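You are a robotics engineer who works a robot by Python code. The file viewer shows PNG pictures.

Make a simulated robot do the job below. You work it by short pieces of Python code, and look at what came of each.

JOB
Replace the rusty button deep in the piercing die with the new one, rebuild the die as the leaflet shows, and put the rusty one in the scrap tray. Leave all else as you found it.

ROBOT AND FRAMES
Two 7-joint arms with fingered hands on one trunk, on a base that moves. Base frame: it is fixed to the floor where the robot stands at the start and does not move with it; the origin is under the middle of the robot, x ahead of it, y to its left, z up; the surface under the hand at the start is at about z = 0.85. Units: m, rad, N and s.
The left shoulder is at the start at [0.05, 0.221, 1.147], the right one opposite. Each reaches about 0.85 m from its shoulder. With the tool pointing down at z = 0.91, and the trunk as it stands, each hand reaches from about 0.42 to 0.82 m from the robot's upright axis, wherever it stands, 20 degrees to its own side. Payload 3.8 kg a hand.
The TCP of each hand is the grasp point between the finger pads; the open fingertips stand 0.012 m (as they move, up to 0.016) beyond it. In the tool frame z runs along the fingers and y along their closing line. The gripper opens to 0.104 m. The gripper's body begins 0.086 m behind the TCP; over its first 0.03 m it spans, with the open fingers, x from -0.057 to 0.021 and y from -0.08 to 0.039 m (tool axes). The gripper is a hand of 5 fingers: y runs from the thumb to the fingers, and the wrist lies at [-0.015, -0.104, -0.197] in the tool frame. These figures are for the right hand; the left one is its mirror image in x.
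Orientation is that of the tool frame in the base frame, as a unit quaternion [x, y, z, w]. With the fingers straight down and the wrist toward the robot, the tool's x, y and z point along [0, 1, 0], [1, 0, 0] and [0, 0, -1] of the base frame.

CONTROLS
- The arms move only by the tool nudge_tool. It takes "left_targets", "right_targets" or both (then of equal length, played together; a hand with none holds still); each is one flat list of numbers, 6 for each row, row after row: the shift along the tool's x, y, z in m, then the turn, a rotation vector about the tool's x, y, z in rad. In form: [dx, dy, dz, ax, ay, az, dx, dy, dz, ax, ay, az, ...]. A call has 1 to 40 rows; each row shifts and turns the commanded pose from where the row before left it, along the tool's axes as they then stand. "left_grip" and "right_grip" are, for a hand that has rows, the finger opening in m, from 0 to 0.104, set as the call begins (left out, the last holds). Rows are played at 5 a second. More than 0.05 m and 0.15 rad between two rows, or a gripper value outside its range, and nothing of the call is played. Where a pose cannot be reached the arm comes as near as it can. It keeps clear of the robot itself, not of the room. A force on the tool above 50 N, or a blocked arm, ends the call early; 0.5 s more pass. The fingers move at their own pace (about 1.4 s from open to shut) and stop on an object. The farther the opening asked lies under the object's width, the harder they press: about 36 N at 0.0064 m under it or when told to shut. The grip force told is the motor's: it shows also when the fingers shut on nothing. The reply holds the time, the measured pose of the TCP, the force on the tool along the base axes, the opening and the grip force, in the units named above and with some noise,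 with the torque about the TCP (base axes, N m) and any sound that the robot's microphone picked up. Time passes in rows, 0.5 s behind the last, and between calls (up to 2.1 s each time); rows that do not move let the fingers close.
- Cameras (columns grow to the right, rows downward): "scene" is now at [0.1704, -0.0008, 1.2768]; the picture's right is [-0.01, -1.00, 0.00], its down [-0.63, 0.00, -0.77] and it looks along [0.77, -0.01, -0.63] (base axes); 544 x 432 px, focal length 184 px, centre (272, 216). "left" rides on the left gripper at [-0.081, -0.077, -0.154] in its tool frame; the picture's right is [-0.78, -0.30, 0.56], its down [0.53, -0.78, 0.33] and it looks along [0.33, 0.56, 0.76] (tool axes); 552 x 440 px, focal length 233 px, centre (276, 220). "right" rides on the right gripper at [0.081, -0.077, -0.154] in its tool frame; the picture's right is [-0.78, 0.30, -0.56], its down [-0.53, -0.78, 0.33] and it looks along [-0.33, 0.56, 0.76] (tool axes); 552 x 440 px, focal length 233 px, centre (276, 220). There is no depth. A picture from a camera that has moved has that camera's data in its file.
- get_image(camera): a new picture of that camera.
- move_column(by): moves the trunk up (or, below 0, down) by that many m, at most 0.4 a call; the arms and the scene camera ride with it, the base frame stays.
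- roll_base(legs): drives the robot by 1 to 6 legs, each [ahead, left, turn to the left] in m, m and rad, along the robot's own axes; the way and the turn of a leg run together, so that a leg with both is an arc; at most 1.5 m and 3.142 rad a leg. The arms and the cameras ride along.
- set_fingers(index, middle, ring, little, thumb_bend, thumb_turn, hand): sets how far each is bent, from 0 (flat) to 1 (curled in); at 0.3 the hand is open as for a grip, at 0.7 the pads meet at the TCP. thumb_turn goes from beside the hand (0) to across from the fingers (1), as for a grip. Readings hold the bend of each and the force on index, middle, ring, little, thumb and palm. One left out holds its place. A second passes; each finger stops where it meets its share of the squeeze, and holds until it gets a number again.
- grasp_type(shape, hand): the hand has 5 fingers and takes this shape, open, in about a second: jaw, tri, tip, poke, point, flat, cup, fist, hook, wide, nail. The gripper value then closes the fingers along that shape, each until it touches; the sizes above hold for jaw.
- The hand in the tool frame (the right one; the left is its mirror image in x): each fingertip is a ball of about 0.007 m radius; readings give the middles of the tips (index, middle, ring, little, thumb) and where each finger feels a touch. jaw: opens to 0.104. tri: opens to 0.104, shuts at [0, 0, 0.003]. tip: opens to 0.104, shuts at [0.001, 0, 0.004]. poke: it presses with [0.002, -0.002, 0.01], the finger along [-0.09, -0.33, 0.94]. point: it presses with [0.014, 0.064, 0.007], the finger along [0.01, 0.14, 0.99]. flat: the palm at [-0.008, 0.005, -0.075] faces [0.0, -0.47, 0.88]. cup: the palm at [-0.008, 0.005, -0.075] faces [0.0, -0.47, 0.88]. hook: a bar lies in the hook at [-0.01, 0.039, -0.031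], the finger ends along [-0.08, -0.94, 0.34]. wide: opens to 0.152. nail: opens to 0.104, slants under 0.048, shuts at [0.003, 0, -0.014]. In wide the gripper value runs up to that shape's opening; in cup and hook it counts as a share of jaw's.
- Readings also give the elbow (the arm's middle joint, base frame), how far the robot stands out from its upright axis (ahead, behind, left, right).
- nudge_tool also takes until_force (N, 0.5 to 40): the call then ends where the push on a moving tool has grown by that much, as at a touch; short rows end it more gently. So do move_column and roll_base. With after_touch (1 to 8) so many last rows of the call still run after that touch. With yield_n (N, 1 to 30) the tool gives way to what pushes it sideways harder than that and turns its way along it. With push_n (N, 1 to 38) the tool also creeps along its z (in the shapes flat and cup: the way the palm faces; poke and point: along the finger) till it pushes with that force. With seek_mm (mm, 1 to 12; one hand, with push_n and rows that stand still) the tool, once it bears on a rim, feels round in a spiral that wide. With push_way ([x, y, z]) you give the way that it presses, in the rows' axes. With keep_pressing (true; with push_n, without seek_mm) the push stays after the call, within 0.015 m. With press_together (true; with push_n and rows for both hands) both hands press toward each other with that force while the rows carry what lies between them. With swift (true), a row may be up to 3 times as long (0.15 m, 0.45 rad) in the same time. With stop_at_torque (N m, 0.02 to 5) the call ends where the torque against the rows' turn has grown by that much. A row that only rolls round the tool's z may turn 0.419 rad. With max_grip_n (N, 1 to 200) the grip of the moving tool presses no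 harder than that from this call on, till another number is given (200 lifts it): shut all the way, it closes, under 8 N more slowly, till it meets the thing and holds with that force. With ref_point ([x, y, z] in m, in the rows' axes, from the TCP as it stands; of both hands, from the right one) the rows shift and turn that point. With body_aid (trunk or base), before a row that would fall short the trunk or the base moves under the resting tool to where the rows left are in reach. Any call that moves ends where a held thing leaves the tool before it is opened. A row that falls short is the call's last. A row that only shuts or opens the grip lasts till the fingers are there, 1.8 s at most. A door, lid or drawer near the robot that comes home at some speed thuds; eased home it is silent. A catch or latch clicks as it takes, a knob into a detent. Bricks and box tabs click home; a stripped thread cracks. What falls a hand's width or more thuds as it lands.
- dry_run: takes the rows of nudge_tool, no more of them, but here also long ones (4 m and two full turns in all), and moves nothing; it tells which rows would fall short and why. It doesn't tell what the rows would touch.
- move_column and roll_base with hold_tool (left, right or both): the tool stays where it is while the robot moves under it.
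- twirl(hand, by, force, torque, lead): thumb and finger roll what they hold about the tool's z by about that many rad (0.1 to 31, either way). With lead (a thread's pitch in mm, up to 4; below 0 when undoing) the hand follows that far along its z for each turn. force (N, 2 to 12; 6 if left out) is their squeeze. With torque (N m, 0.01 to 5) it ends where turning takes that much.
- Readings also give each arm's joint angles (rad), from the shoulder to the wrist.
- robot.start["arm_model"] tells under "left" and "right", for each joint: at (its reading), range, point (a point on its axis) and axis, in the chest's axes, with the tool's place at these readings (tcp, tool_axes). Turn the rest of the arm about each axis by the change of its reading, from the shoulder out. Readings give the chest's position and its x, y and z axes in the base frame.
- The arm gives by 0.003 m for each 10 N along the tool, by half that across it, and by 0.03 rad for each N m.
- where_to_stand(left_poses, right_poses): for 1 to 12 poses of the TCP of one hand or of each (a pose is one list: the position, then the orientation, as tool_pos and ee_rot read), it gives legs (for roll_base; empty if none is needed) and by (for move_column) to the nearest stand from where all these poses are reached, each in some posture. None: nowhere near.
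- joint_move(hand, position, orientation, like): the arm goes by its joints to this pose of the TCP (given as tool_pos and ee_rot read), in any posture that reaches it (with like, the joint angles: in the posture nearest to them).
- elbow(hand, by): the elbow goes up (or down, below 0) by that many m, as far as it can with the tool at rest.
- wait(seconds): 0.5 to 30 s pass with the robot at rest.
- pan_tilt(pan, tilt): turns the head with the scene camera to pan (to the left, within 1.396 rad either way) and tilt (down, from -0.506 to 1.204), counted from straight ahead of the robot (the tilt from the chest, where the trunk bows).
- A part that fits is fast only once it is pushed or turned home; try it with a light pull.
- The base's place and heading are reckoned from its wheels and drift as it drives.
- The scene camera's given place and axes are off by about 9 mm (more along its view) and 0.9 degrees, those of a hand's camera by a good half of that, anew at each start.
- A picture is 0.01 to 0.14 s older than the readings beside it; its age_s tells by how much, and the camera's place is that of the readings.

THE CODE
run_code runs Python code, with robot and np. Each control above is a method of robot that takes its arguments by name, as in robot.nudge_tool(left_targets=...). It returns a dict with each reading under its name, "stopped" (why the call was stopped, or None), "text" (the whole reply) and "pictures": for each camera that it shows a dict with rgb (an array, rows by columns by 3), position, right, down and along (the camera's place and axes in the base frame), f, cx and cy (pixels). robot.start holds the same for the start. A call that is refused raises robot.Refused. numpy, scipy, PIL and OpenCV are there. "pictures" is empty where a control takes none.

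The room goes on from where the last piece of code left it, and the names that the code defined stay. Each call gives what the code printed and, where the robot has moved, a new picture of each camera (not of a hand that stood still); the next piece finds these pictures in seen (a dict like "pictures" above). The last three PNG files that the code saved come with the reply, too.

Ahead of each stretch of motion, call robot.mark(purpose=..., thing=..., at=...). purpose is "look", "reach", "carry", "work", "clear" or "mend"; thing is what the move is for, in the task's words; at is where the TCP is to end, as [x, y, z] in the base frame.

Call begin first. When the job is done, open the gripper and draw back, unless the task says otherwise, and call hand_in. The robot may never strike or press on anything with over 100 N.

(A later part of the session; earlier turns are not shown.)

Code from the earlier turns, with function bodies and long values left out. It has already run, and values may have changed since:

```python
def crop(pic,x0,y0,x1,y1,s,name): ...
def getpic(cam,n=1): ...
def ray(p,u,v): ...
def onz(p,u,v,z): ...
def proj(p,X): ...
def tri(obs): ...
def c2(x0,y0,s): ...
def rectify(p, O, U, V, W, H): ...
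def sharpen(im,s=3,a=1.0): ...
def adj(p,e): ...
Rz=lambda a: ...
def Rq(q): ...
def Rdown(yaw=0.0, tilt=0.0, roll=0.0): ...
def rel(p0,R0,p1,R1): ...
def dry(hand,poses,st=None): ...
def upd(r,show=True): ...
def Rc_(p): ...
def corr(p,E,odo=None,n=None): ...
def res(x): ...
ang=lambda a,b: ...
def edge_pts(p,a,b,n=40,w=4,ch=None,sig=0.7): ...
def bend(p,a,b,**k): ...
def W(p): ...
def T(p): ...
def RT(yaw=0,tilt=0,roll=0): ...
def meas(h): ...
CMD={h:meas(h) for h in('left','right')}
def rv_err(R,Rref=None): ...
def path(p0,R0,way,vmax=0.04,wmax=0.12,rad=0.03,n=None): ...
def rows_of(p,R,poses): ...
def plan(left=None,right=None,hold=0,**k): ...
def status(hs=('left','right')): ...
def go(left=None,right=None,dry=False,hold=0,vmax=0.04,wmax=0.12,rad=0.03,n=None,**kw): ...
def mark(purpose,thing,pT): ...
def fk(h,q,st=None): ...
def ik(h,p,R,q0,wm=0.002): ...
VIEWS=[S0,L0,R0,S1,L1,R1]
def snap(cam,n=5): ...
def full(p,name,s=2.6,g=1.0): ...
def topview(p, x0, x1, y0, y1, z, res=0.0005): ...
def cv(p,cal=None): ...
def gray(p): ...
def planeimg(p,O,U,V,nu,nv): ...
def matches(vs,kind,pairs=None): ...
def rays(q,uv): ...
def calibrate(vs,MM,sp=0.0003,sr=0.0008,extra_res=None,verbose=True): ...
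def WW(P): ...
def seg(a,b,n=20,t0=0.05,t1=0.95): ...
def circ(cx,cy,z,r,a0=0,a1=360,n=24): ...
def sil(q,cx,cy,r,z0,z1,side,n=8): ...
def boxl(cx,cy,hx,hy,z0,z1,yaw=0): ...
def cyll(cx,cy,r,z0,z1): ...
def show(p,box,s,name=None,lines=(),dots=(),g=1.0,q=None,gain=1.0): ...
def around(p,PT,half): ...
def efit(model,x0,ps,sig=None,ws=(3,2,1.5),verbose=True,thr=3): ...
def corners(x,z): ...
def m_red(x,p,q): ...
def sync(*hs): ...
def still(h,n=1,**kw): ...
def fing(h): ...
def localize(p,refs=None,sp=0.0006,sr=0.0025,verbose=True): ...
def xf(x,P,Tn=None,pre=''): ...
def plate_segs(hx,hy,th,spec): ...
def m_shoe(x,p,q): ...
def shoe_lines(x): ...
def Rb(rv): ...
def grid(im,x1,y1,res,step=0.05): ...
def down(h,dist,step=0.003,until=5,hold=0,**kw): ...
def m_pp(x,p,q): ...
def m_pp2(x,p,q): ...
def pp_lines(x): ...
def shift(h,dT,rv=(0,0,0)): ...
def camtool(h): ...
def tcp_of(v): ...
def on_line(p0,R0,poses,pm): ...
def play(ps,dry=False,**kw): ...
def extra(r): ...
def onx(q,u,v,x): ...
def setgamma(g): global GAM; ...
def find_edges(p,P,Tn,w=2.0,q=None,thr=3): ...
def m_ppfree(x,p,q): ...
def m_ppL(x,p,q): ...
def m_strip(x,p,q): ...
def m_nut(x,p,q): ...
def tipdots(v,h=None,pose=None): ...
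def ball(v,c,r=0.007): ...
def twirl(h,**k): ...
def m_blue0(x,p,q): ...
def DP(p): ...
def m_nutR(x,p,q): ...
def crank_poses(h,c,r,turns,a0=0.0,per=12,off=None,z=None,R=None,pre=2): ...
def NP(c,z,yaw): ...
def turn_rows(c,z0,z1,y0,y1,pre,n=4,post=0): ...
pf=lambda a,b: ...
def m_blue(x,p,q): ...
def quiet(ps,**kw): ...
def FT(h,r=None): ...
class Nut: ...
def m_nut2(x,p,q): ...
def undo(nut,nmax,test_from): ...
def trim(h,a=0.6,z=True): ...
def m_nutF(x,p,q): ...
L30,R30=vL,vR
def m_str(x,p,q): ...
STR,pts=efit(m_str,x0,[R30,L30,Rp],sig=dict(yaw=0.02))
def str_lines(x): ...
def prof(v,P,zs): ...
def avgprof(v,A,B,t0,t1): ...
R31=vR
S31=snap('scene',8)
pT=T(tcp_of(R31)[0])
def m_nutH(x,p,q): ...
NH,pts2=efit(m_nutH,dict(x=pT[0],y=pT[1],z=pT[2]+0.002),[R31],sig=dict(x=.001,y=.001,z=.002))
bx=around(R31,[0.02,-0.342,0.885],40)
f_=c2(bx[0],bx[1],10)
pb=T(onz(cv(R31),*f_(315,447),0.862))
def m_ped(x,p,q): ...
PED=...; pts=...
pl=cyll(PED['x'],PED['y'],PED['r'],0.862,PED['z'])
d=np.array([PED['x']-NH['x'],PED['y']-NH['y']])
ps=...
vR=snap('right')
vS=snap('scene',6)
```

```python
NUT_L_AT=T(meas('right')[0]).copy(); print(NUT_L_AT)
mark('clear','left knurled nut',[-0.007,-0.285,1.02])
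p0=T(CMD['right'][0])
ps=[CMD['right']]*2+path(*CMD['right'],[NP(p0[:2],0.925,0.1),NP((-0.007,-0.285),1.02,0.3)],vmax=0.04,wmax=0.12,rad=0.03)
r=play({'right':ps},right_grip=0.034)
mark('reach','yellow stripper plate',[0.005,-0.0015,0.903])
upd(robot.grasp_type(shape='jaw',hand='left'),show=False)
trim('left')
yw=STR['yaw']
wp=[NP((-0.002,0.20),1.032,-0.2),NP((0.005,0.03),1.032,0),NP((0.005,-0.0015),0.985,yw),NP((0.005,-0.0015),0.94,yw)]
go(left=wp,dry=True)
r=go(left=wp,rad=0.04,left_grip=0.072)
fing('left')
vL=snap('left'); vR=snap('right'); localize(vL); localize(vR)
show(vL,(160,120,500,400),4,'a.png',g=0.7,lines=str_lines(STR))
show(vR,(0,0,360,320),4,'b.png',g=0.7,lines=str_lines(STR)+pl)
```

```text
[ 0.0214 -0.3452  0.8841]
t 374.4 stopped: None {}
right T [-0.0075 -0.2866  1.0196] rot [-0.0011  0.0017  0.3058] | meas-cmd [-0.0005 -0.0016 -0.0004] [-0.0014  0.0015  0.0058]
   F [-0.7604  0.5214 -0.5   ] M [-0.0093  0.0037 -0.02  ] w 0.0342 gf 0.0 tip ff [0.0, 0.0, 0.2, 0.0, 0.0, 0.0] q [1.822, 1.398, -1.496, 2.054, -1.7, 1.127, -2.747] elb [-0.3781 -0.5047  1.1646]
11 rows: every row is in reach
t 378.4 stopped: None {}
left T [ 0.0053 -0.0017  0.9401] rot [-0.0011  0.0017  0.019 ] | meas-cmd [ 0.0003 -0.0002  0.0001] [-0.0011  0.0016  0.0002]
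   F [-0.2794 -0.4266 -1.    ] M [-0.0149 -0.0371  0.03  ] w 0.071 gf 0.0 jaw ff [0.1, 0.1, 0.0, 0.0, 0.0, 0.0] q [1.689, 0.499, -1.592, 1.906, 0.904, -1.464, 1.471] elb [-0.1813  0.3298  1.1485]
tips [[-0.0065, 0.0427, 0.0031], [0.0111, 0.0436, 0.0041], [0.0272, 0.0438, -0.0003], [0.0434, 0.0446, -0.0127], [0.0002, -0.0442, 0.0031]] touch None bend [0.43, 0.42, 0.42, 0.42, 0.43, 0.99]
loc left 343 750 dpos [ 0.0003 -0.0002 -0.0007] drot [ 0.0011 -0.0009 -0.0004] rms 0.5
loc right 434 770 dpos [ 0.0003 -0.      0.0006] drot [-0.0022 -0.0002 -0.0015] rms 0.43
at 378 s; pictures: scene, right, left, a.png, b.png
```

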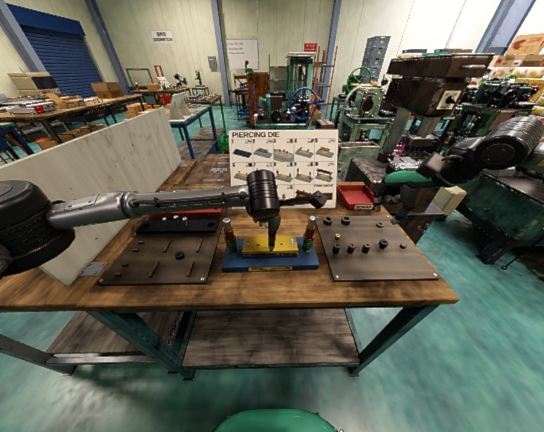

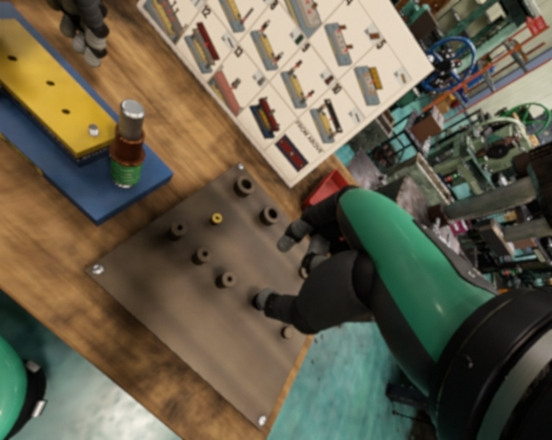

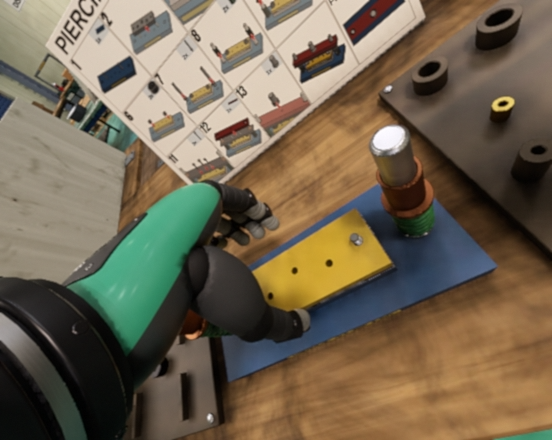

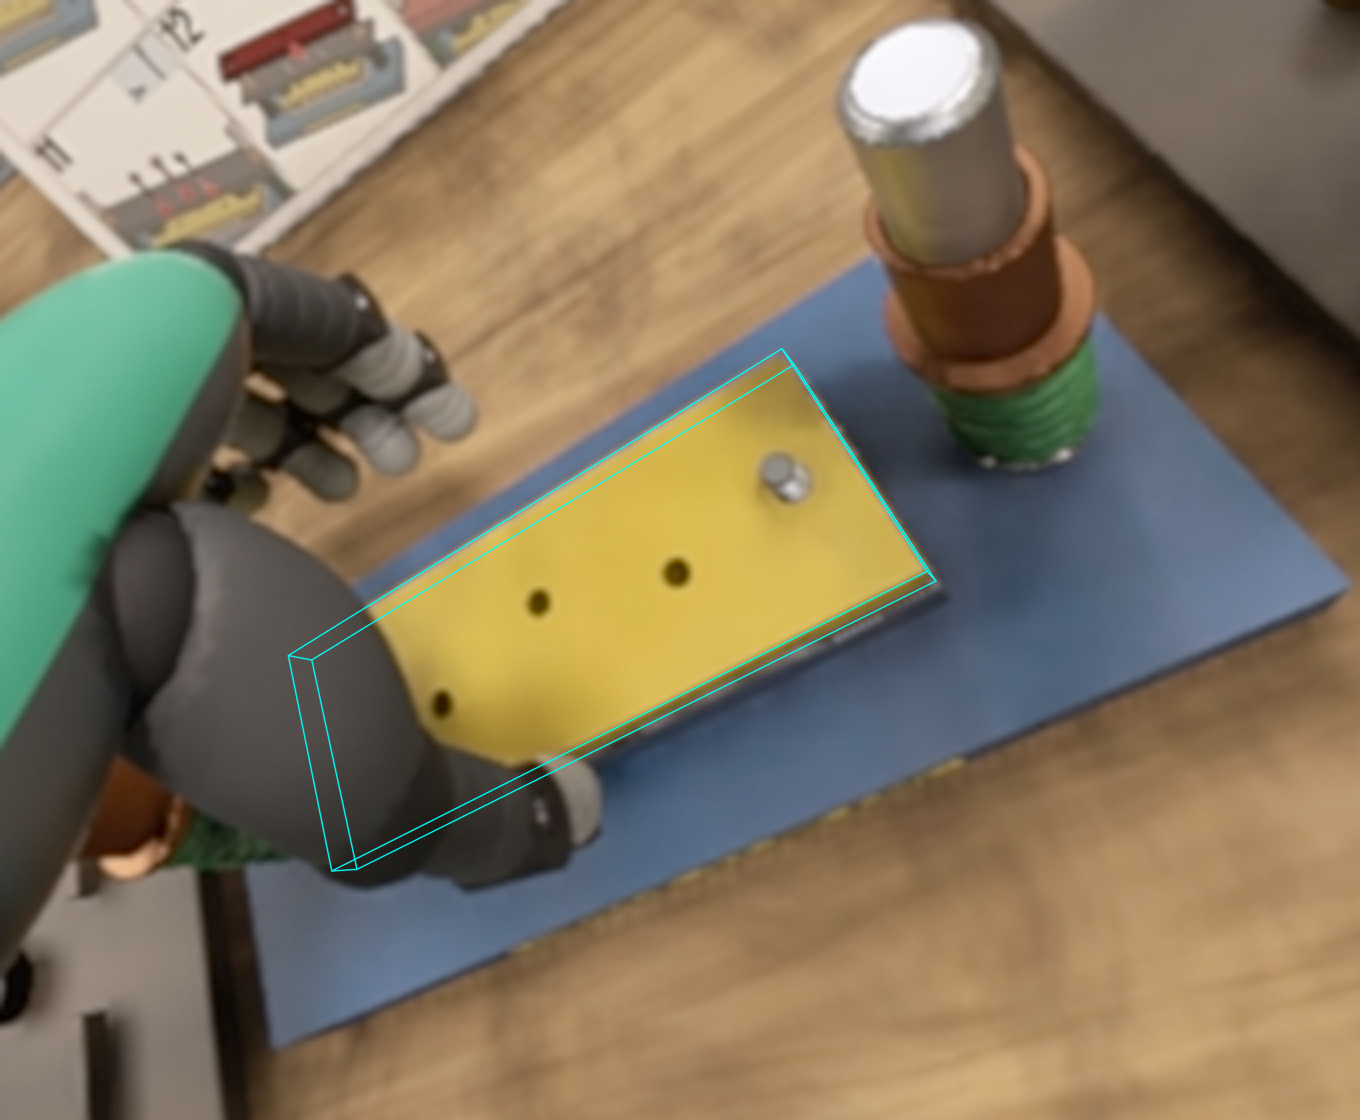

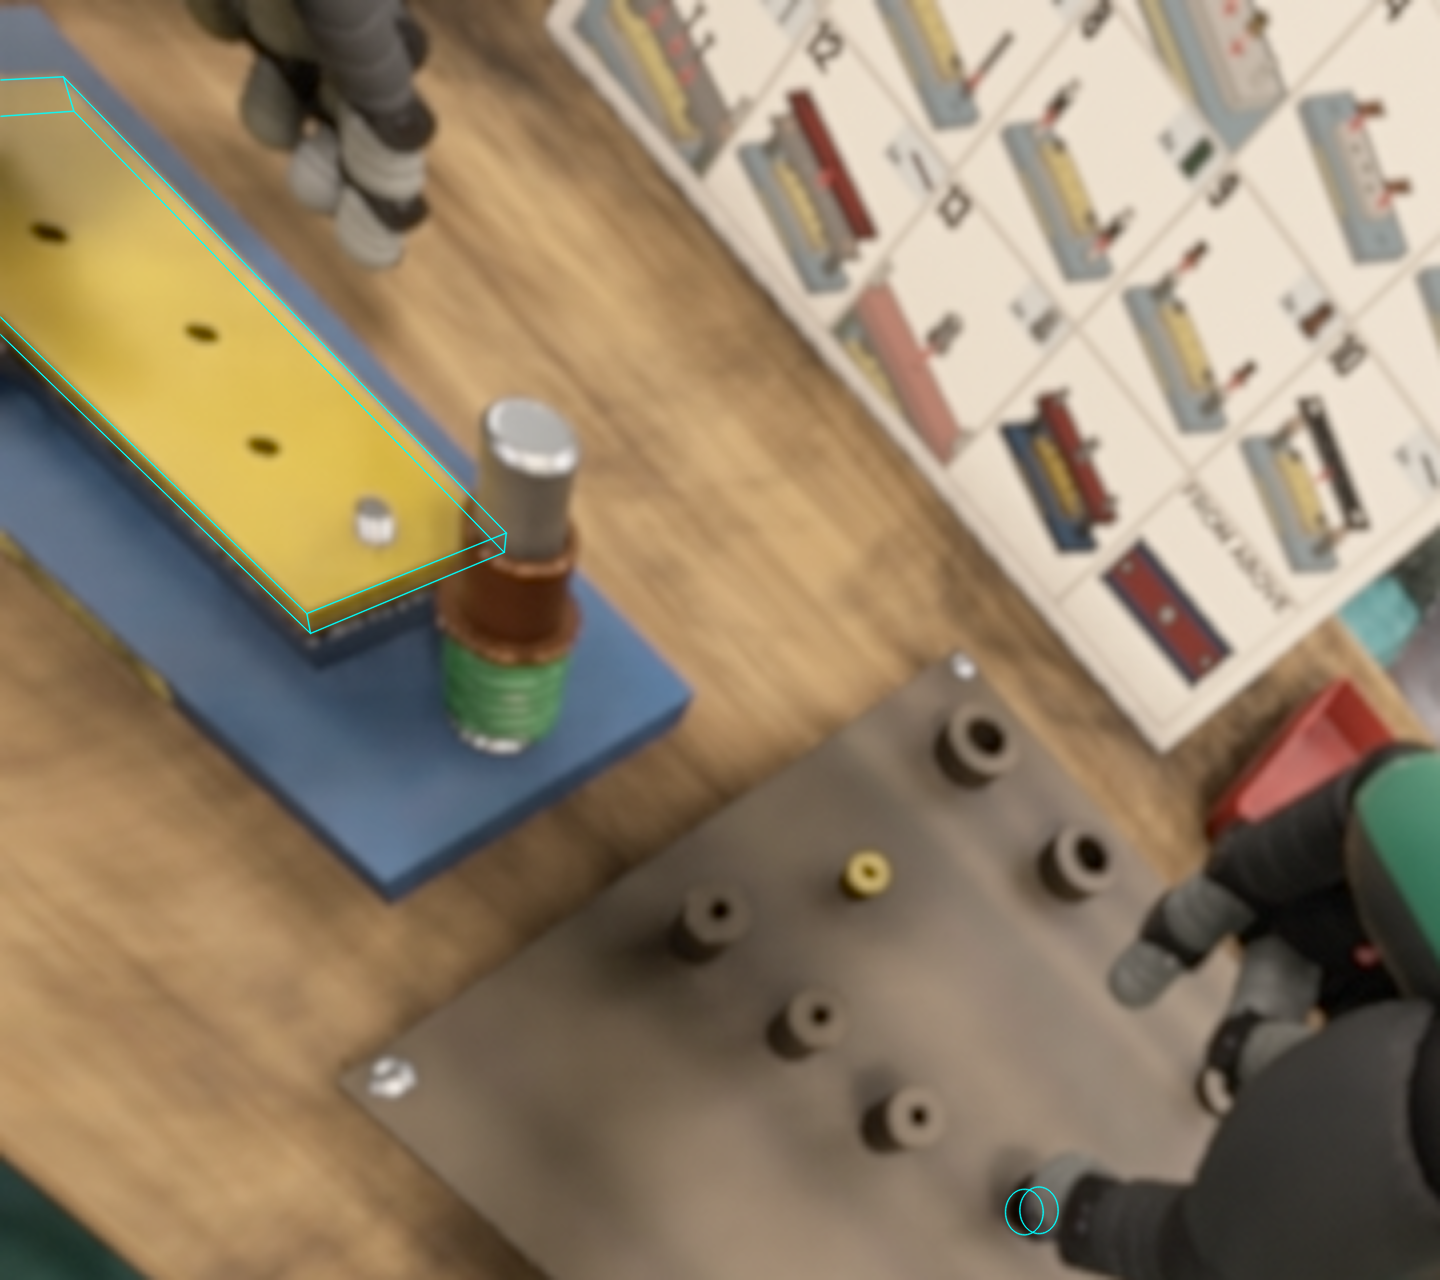

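```python
L32,R32=vL,vR
print(T(tcp_of(L32)[0]))
r=go(left=[NP((0.0050,-0.0013),0.9032,0.002)],vmax=0.015,wmax=0.01)
r=still('left',1,left_grip=0.0,max_grip_n=200)
fing('left')
L33=snap('left'); R33=snap('right'); localize(L33); localize(R33)
show(L33,(160,120,500,400),4,'a.png',g=0.7,lines=str_lines(STR))
show(R33,(0,0,200,240),5,'b.png',g=0.7,lines=str_lines(STR))
```

```text
[ 0.0051 -0.0011  0.9403]
t 379.9 stopped: None {}
left T [ 0.0043 -0.0015  0.904 ] rot [-0.0005 -0.0028  0.0018] | meas-cmd [-0.0007 -0.0002  0.0008] [-0.0005 -0.0028 -0.0002]
   F [ 0.7059  0.1472 -0.4   ] M [-0.0186  0.0075  0.    ] w 0.071 gf 0.1 jaw ff [0.0, 0.1, 0.0, 0.0, 0.0, 0.1] q [1.646, 0.499, -1.651, 1.897, 0.836, -1.401, 1.494] elb [-0.1835  0.3301  1.1308]
t 381.1 stopped: None {'left_mean force': [0.02, -0.21, -0.1], 'right_mean force': [0.0, -0.1, 0.07]}
left T [ 0.0037 -0.0017  0.9041] rot [ 0.      0.     -0.0009] | meas-cmd [-0.0013 -0.0004  0.0009] [ 0.      0.     -0.0029]
   F [-0.595  -0.4074  0.    ] M [ 0.0074 -0.0353 -0.1   ] w 0.0496 gf 36.0 jaw ff [12.6, 5.7, 4.2, 0.1, 23.6, 0.1] q [1.646, 0.499, -1.651, 1.899, 0.836, -1.401, 1.492] elb [-0.1835  0.3301  1.1308]
tips [[-0.0068, 0.032, 0.0038], [0.0108, 0.0315, 0.0036], [0.0276, 0.0321, 0.0004], [0.0431, 0.0299, -0.0128], [-0.0004, -0.0327, 0.003]] touch [[-0.0058, 0.0287, 0.0042], [0.0112, 0.0283, 0.0038], [0.027, 0.0271, 0.0009], None, [0.0002, -0.0277, 0.0026]] bend [0.51, 0.51, 0.51, 0.54, 0.52, 1.0]
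loc left 291 650 dpos [0.0001 0.001  0.0003] drot [-0.0012  0.0012  0.0006] rms 0.53
loc right 467 770 dpos [ 0.0004 -0.0001  0.0005] drot [-0.0021 -0.0002 -0.0014] rms 0.43
at 381 s; pictures: scene, left, a.png, b.png
```

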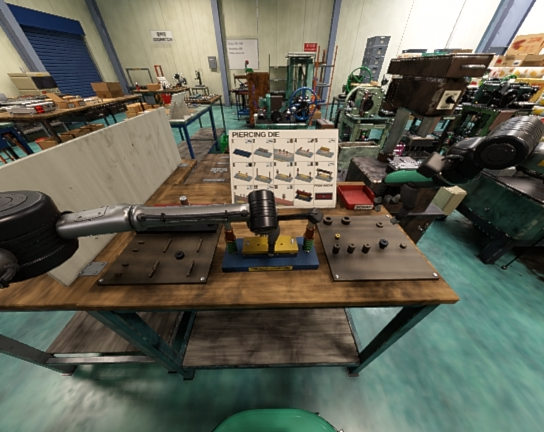

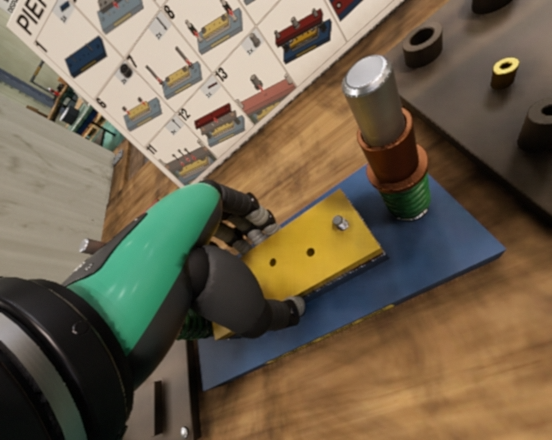

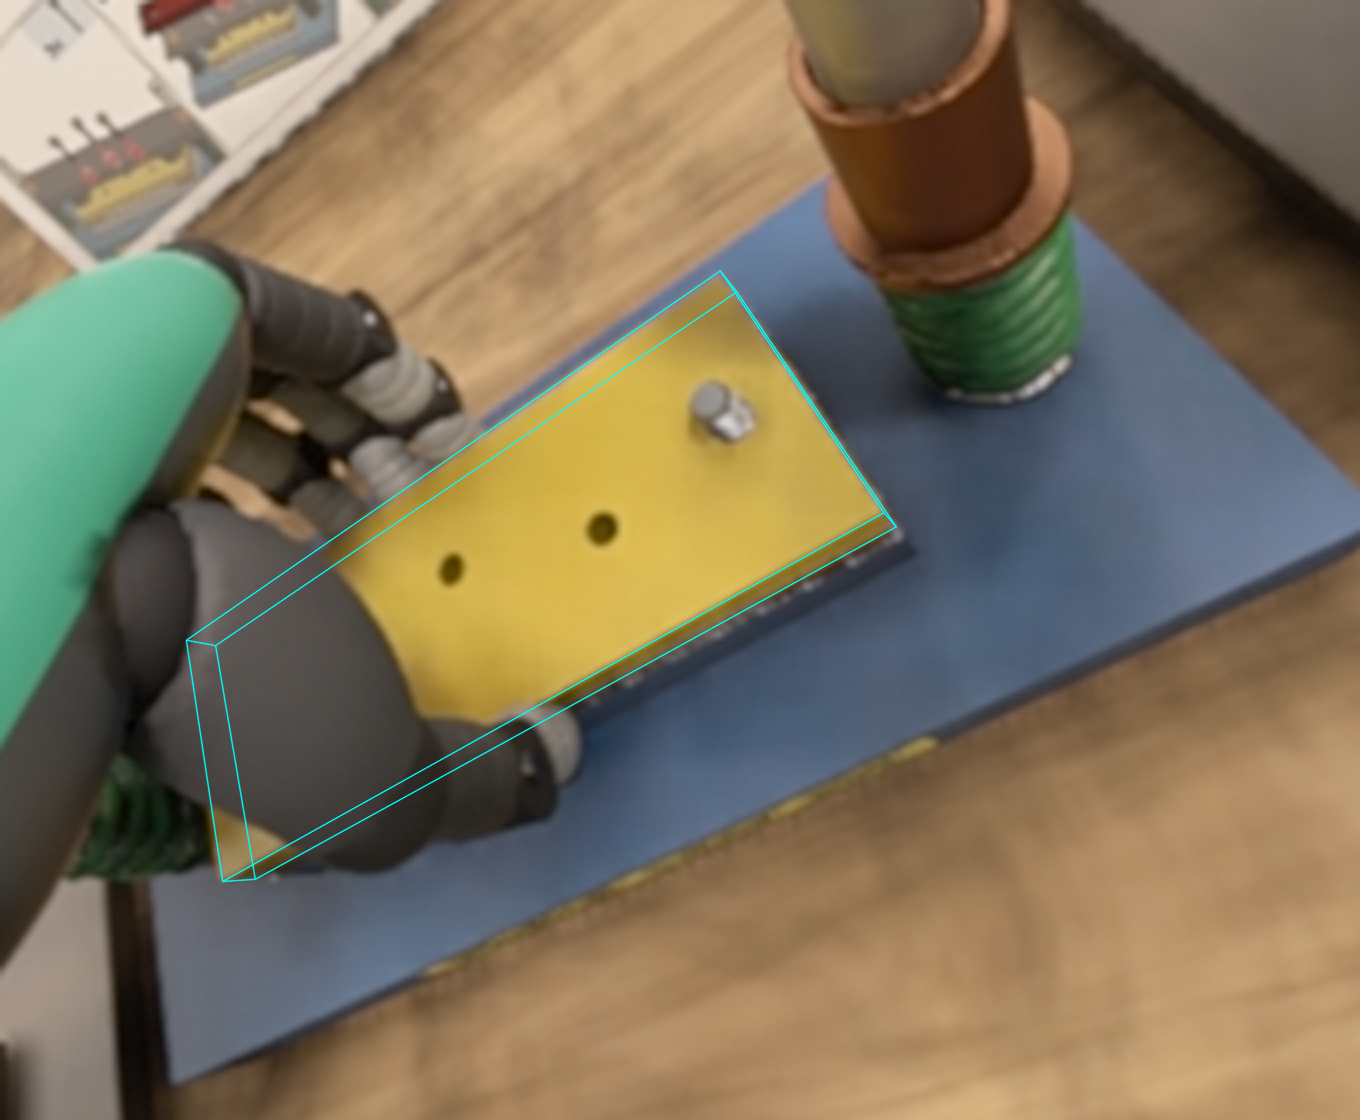

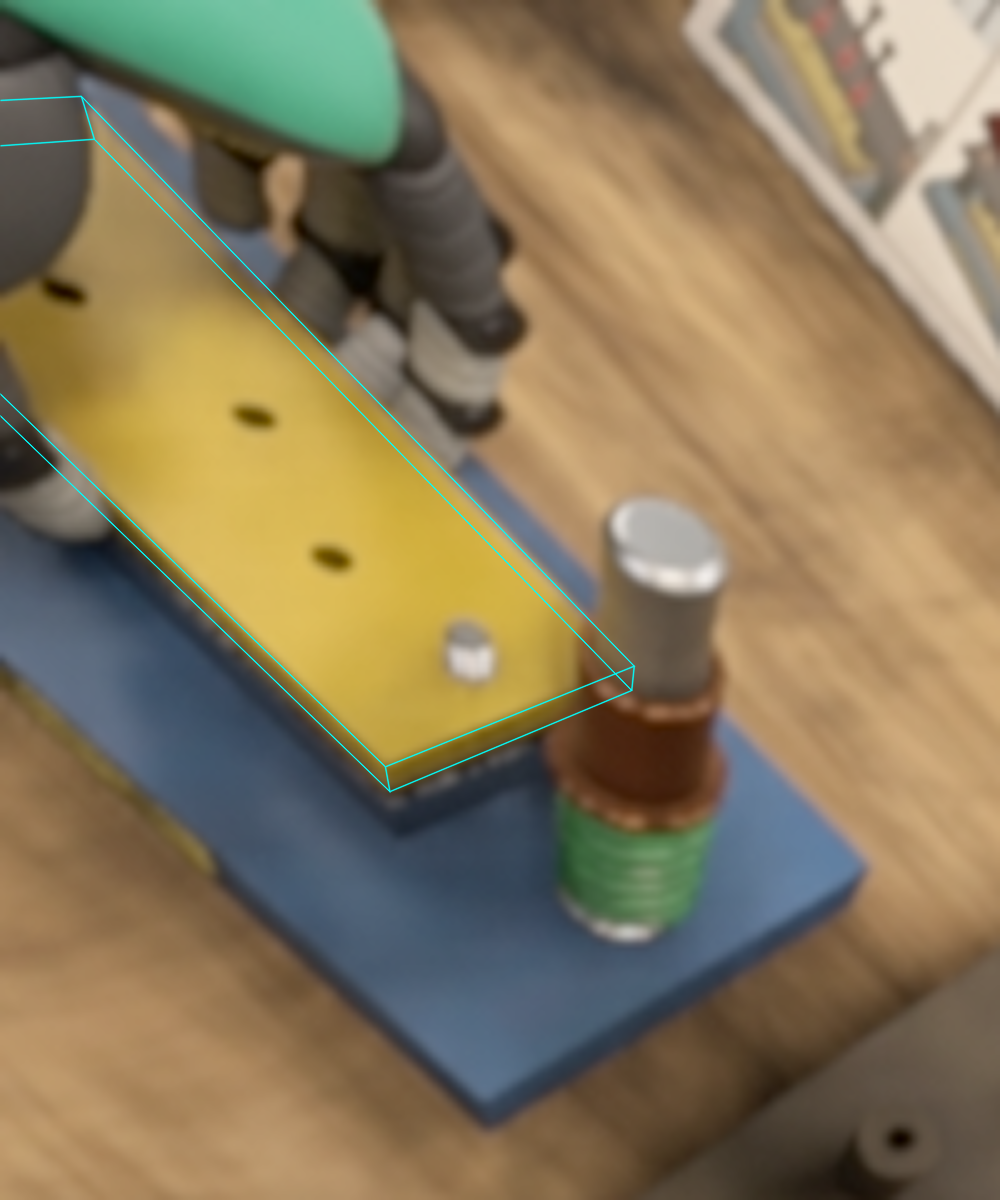

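```python
mark('carry','yellow stripper plate',[-0.005,0.27,1.025])
STR_GRIP=(meas('left')[0].copy(),meas('left')[1].copy()); STR_CMD=CMD['left']
r=down('left',-0.036,step=0.004,until=14)
fing('left')
L34=snap('left'); R34=snap('right'); localize(L34); localize(R34)
S2=dict(STR,z=STR['z']+0.035)
show(L34,(160,120,500,400),4,'a.png',g=0.7,lines=str_lines(S2))
show(R34,(0,0,200,240),5,'b.png',g=0.7,lines=str_lines(S2))
```

```text
t 383.3 stopped: None {}
left T [0.0054 0.001  0.9388] rot [-0.0033 -0.0022  0.0018] | meas-cmd [ 0.0004  0.0023 -0.0004] [-0.0033 -0.0022 -0.0002]
   F [-0.593   0.6696 -6.5   ] M [-0.0408  0.0056  0.01  ] w 0.0407 gf 36.0 jaw ff [19.8, 10.2, 5.4, 0.0, 35.4, 0.1] q [1.688, 0.508, -1.593, 1.915, 0.901, -1.452, 1.459] elb [-0.1842  0.3342  1.142 ]
tips [[-0.0068, 0.032, 0.0038], [0.0108, 0.0315, 0.0036], [0.0269, 0.0306, 0.0002], [0.0435, 0.028, -0.0119], [-0.0026, -0.0325, 0.0036]] touch [[-0.0067, 0.0279, 0.0041], [0.011, 0.027, 0.004], [0.027, 0.0266, -0.0003], None, [-0.0009, -0.0279, 0.0027]] bend [0.51, 0.51, 0.52, 0.56, 0.55, 0.99]
loc left 325 751 dpos [ 0.0008  0.0002 -0.0002] drot [0.0007 0.0011 0.    ] rms 0.5
loc right 451 767 dpos [0.0003 0.0009 0.0001] drot [-0.0011 -0.0006 -0.0011] rms 0.43
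at 383 s; pictures: scene, left, a.png, b.png
```

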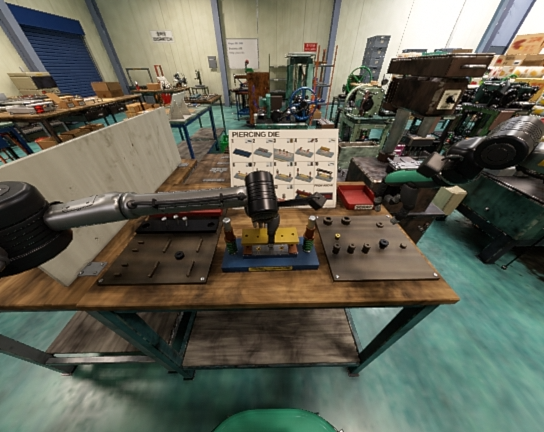

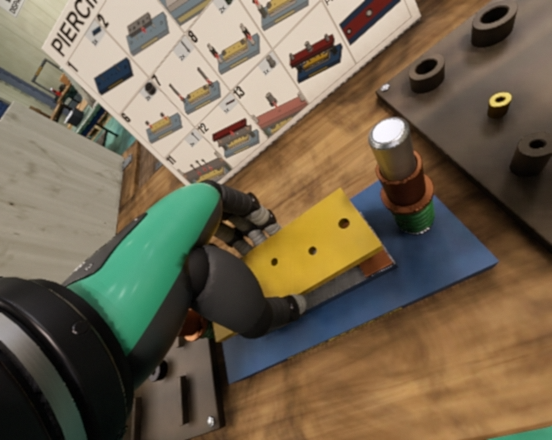

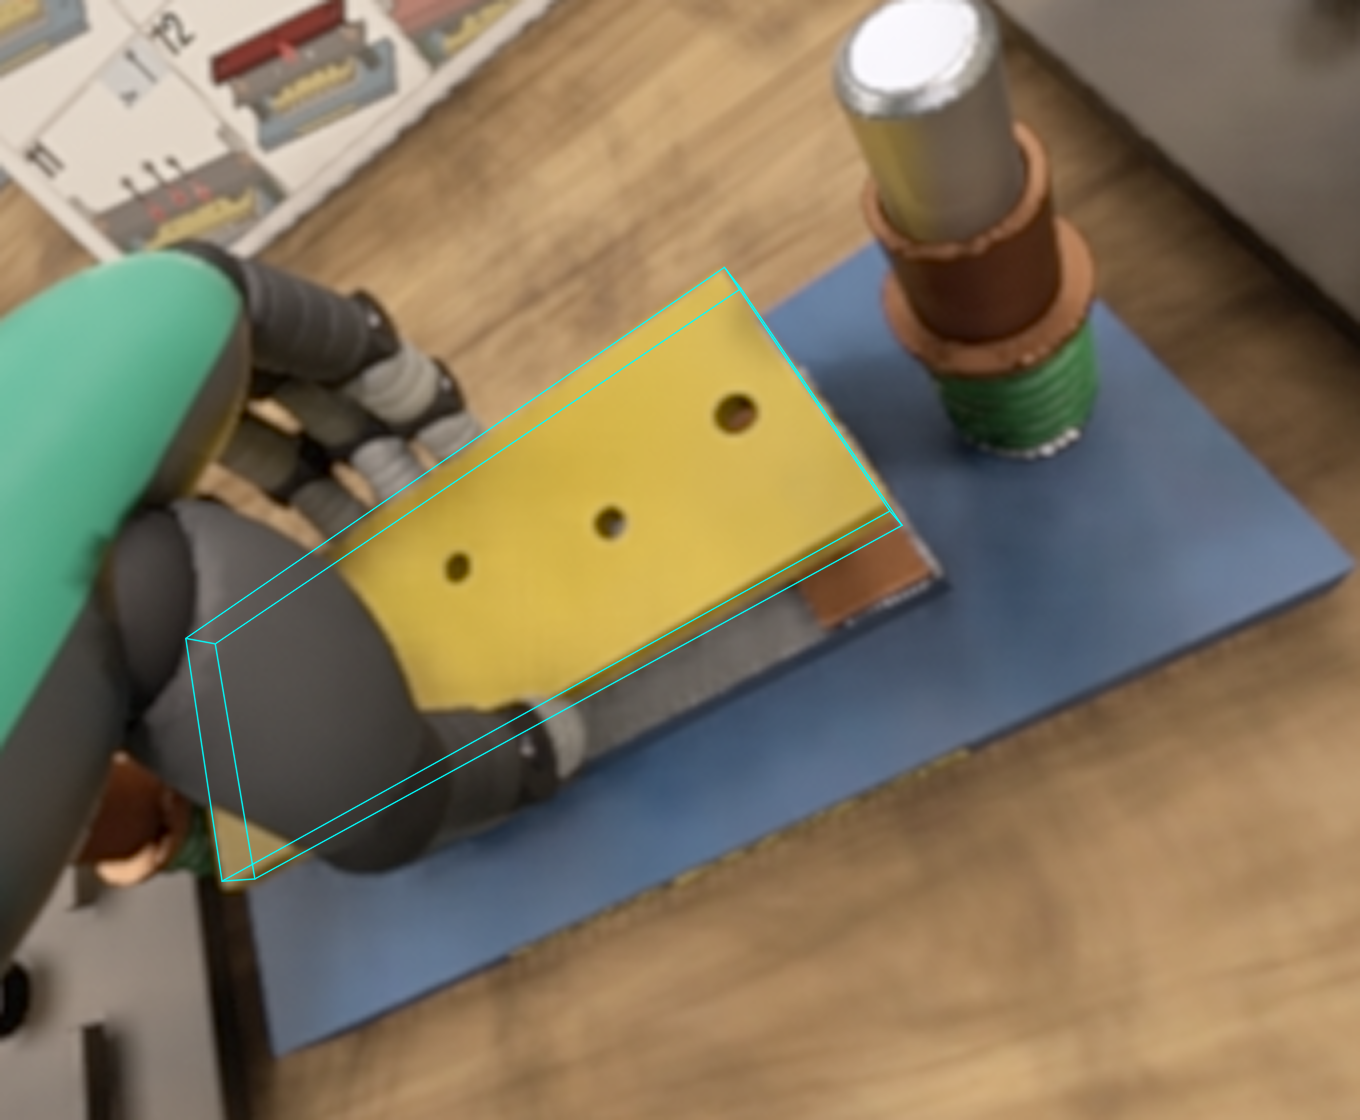

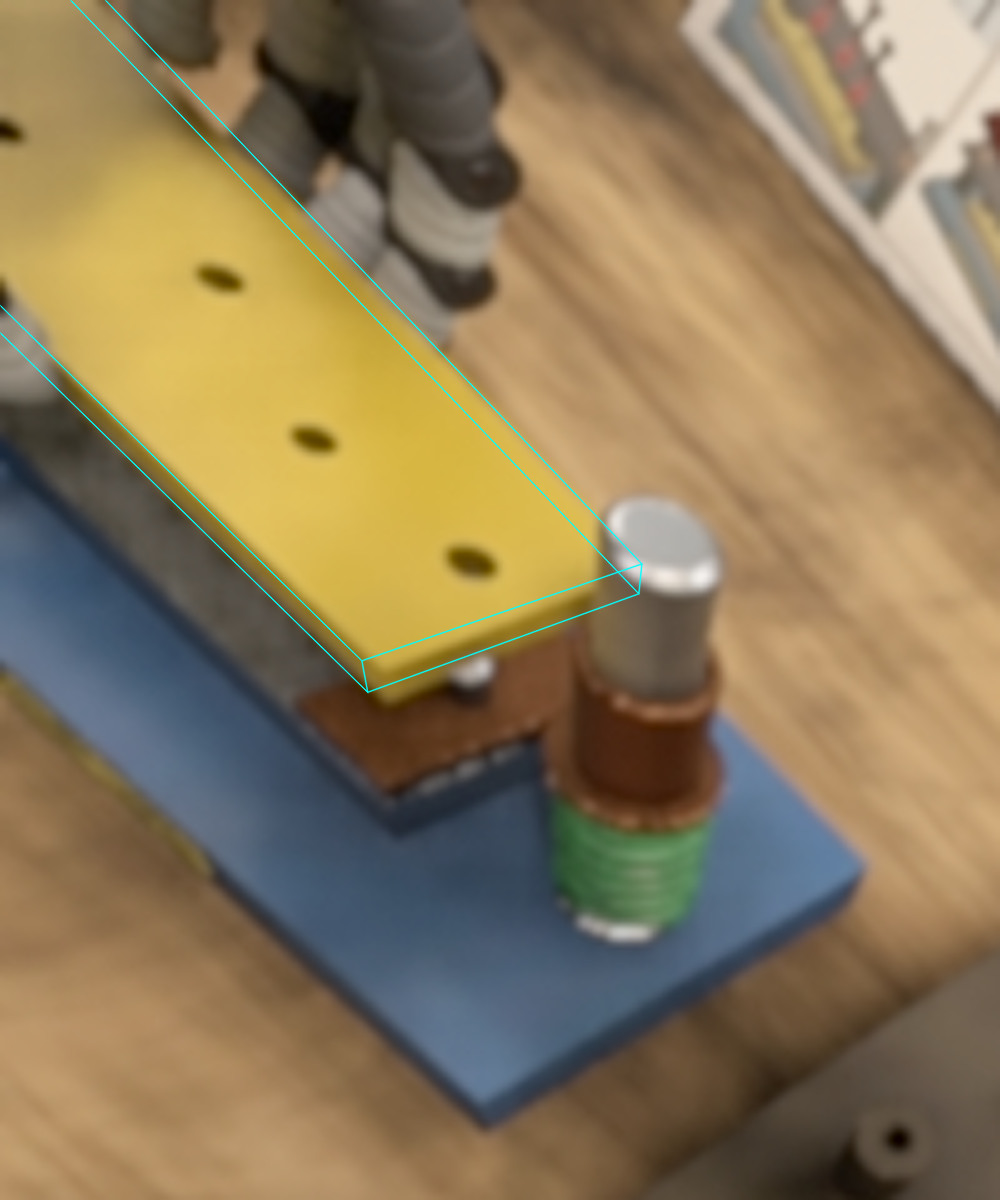

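```python
wp=[NP((0.005,0.0),1.0,0.002),NP((0.004,0.04),1.032,-0.02),NP((0.0,0.20),1.032,-0.22),NP((-0.003,0.268),1.025,-0.35)]
go(left=wp,dry=True)
r=go(left=wp,rad=0.02,vmax=0.025,wmax=0.06)
fing('left')
L35=snap('left'); R35=snap('right'); S35=snap('scene',8); localize(L35); localize(R35)
show(L35,(352,0,552,200),6,'a.png',g=0.7)
show(R35,(0,0,200,200),6,'b.png',g=0.7)
show(S35,(215,205,325,280),10,'c.png',g=0.7)
```

```text
11 rows: every row is in reach
t 387.1 stopped: None {}
left T [-0.0023  0.2694  1.0246] rot [ 0.0033  0.0023 -0.3485] | meas-cmd [ 0.0007  0.0014 -0.0004] [0.0037 0.0016 0.0015]
   F [ 0.7956 -1.5056 -5.8   ] M [-0.0446 -0.0036  0.02  ] w 0.0404 gf 36.3 jaw ff [18.8, 10.5, 4.8, 0.0, 34.1, 0.0] q [1.686, 1.363, -1.337, 2.035, 1.447, -1.159, 0.354] elb [-0.3629  0.4954  1.1548]
tips [[-0.0068, 0.0322, 0.0035], [0.0108, 0.0315, 0.0036], [0.027, 0.0321, -0.0008], [0.0435, 0.028, -0.0119], [0.0001, -0.0322, 0.0028]] touch [[-0.0074, 0.0279, 0.0044], [0.0109, 0.0294, 0.0049], [0.0267, 0.0266, -0.0001], None, [0.0, -0.028, 0.0035]] bend [0.51, 0.51, 0.51, 0.56, 0.55, 1.0]
loc left 596 597 dpos [-0.0005 -0.0021  0.0001] drot [0.001  0.0005 0.0004] rms 0.43
loc right 578 767 dpos [ 0.0004  0.0008 -0.0001] drot [-0.0009 -0.0008 -0.0009] rms 0.41
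at 387 s; pictures: scene, left, a.png, b.png, c.png
```

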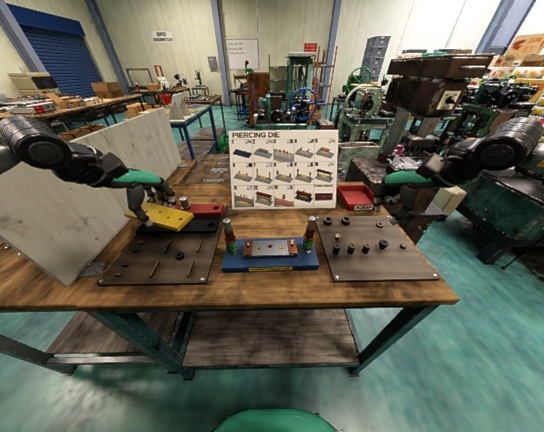

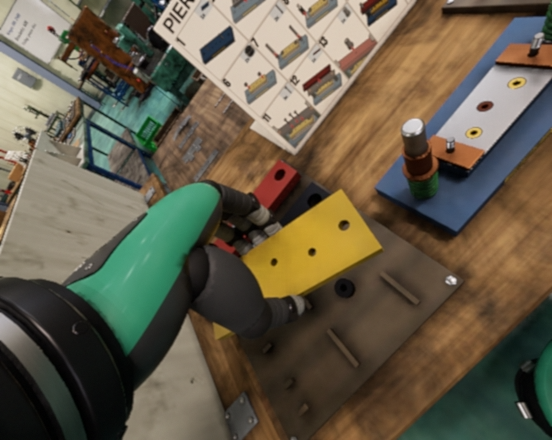

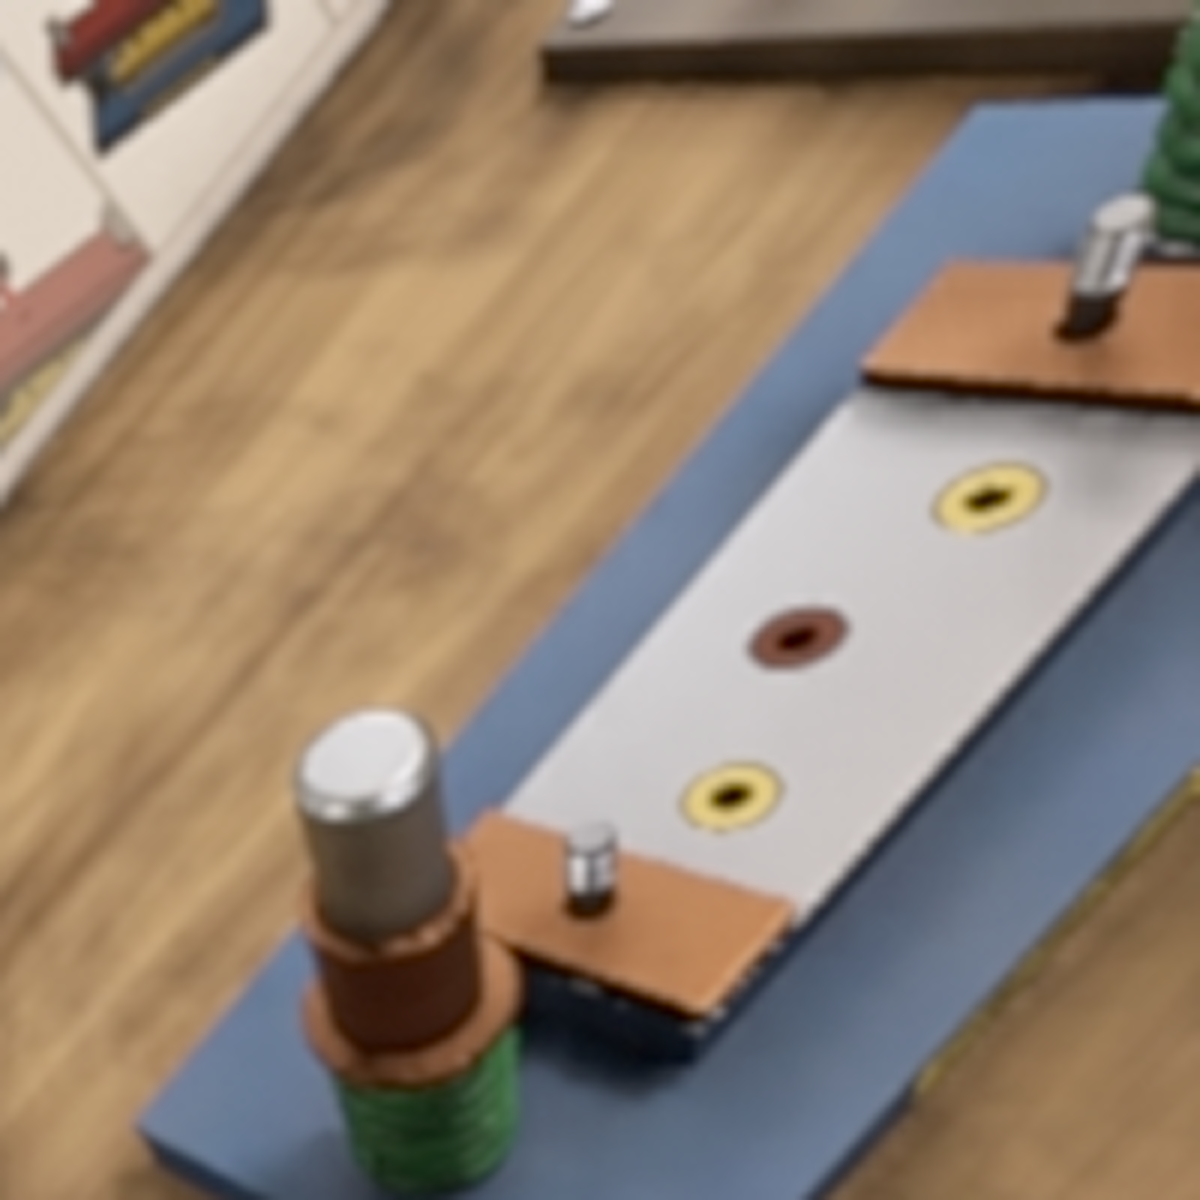

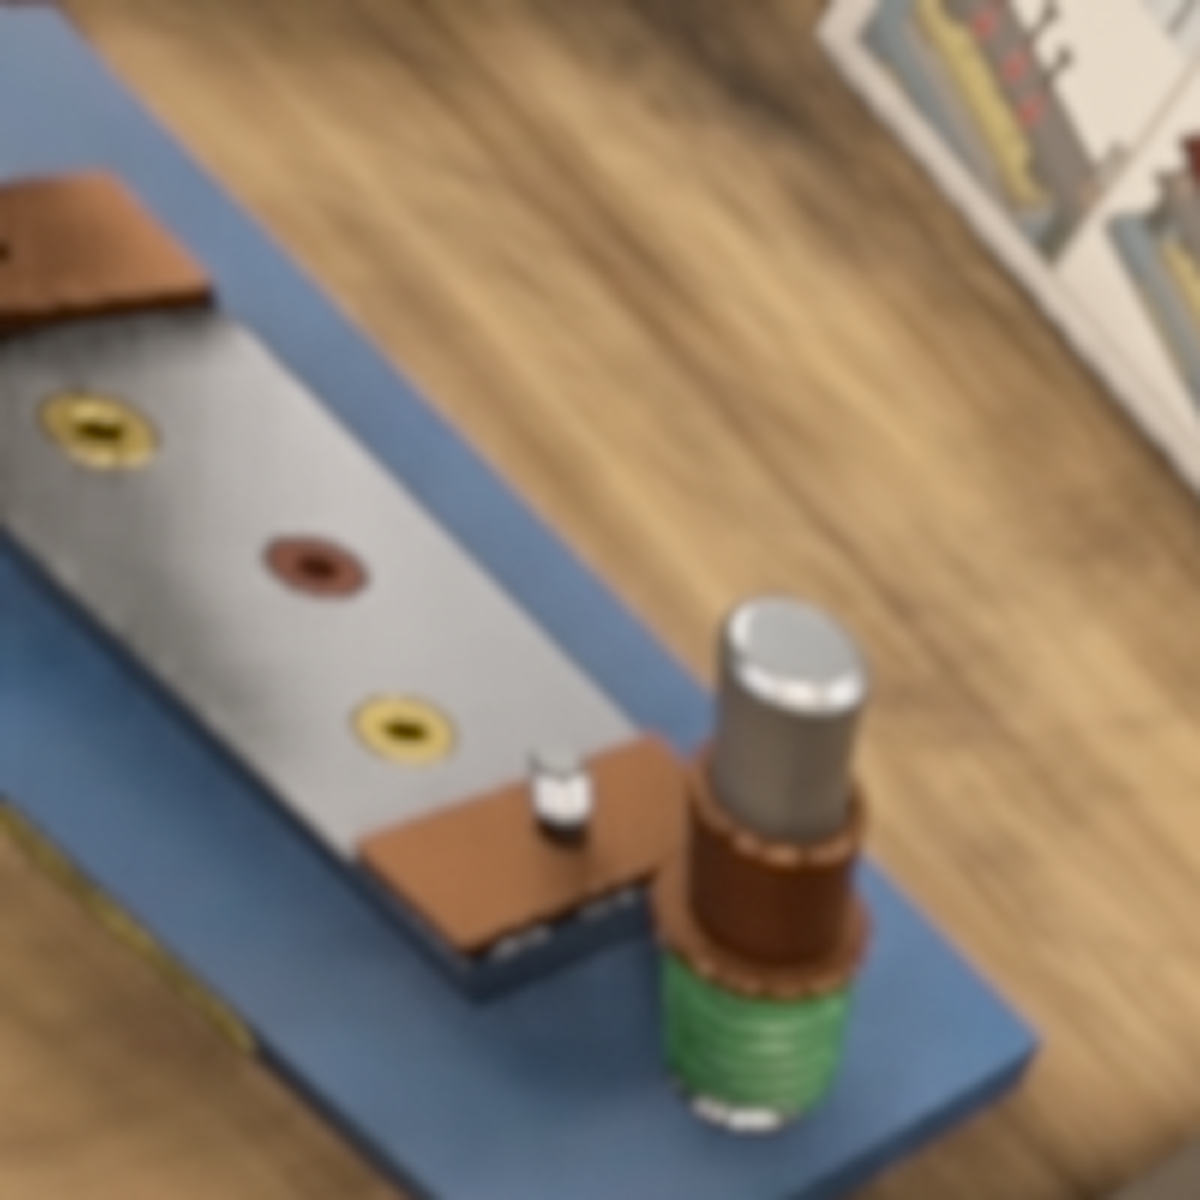

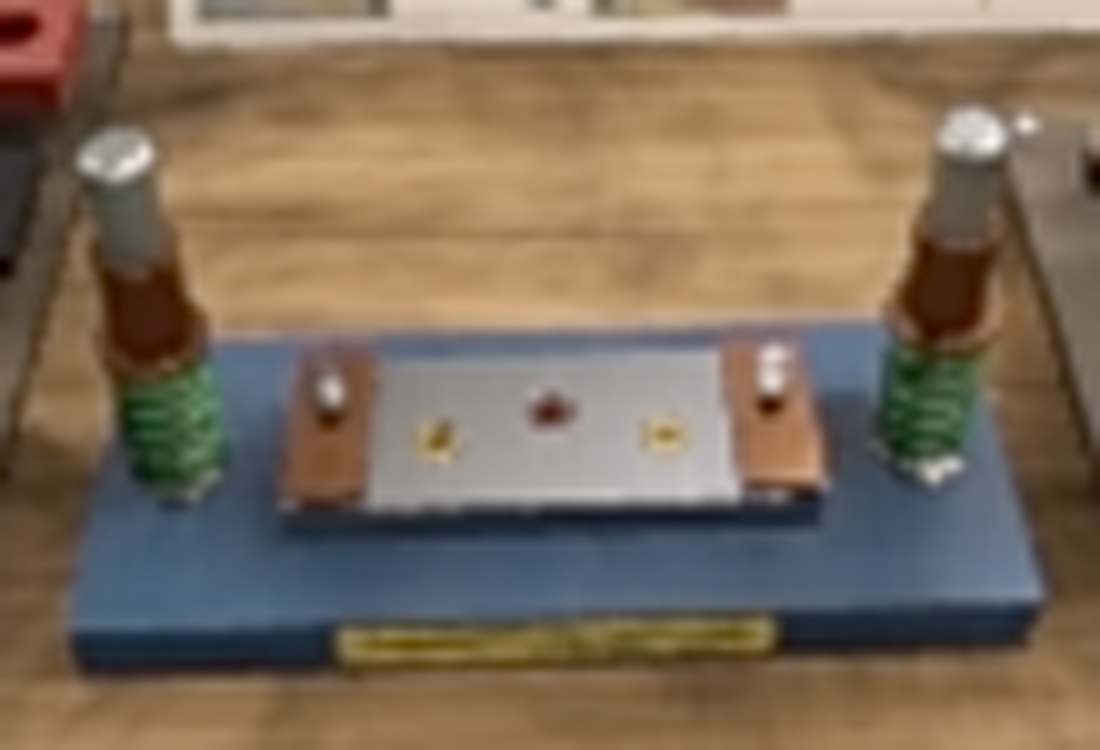

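```python
show(L33,(480,45,530,100),18,'a.png',g=0.7)
print(proj(cv(R30),W([0.3,0,1.0])))
Ls=[v for v in VIEWS if v['cam']!='scene']
show(R30,(440,130,552,290),7,'b.png',g=1.0)
show(L32,(80,0,300,110),6,'c.png',g=1.0)
```

```text
[[472.4718 218.9797]]
at 387 s; pictures: a.png, b.png, c.png
```

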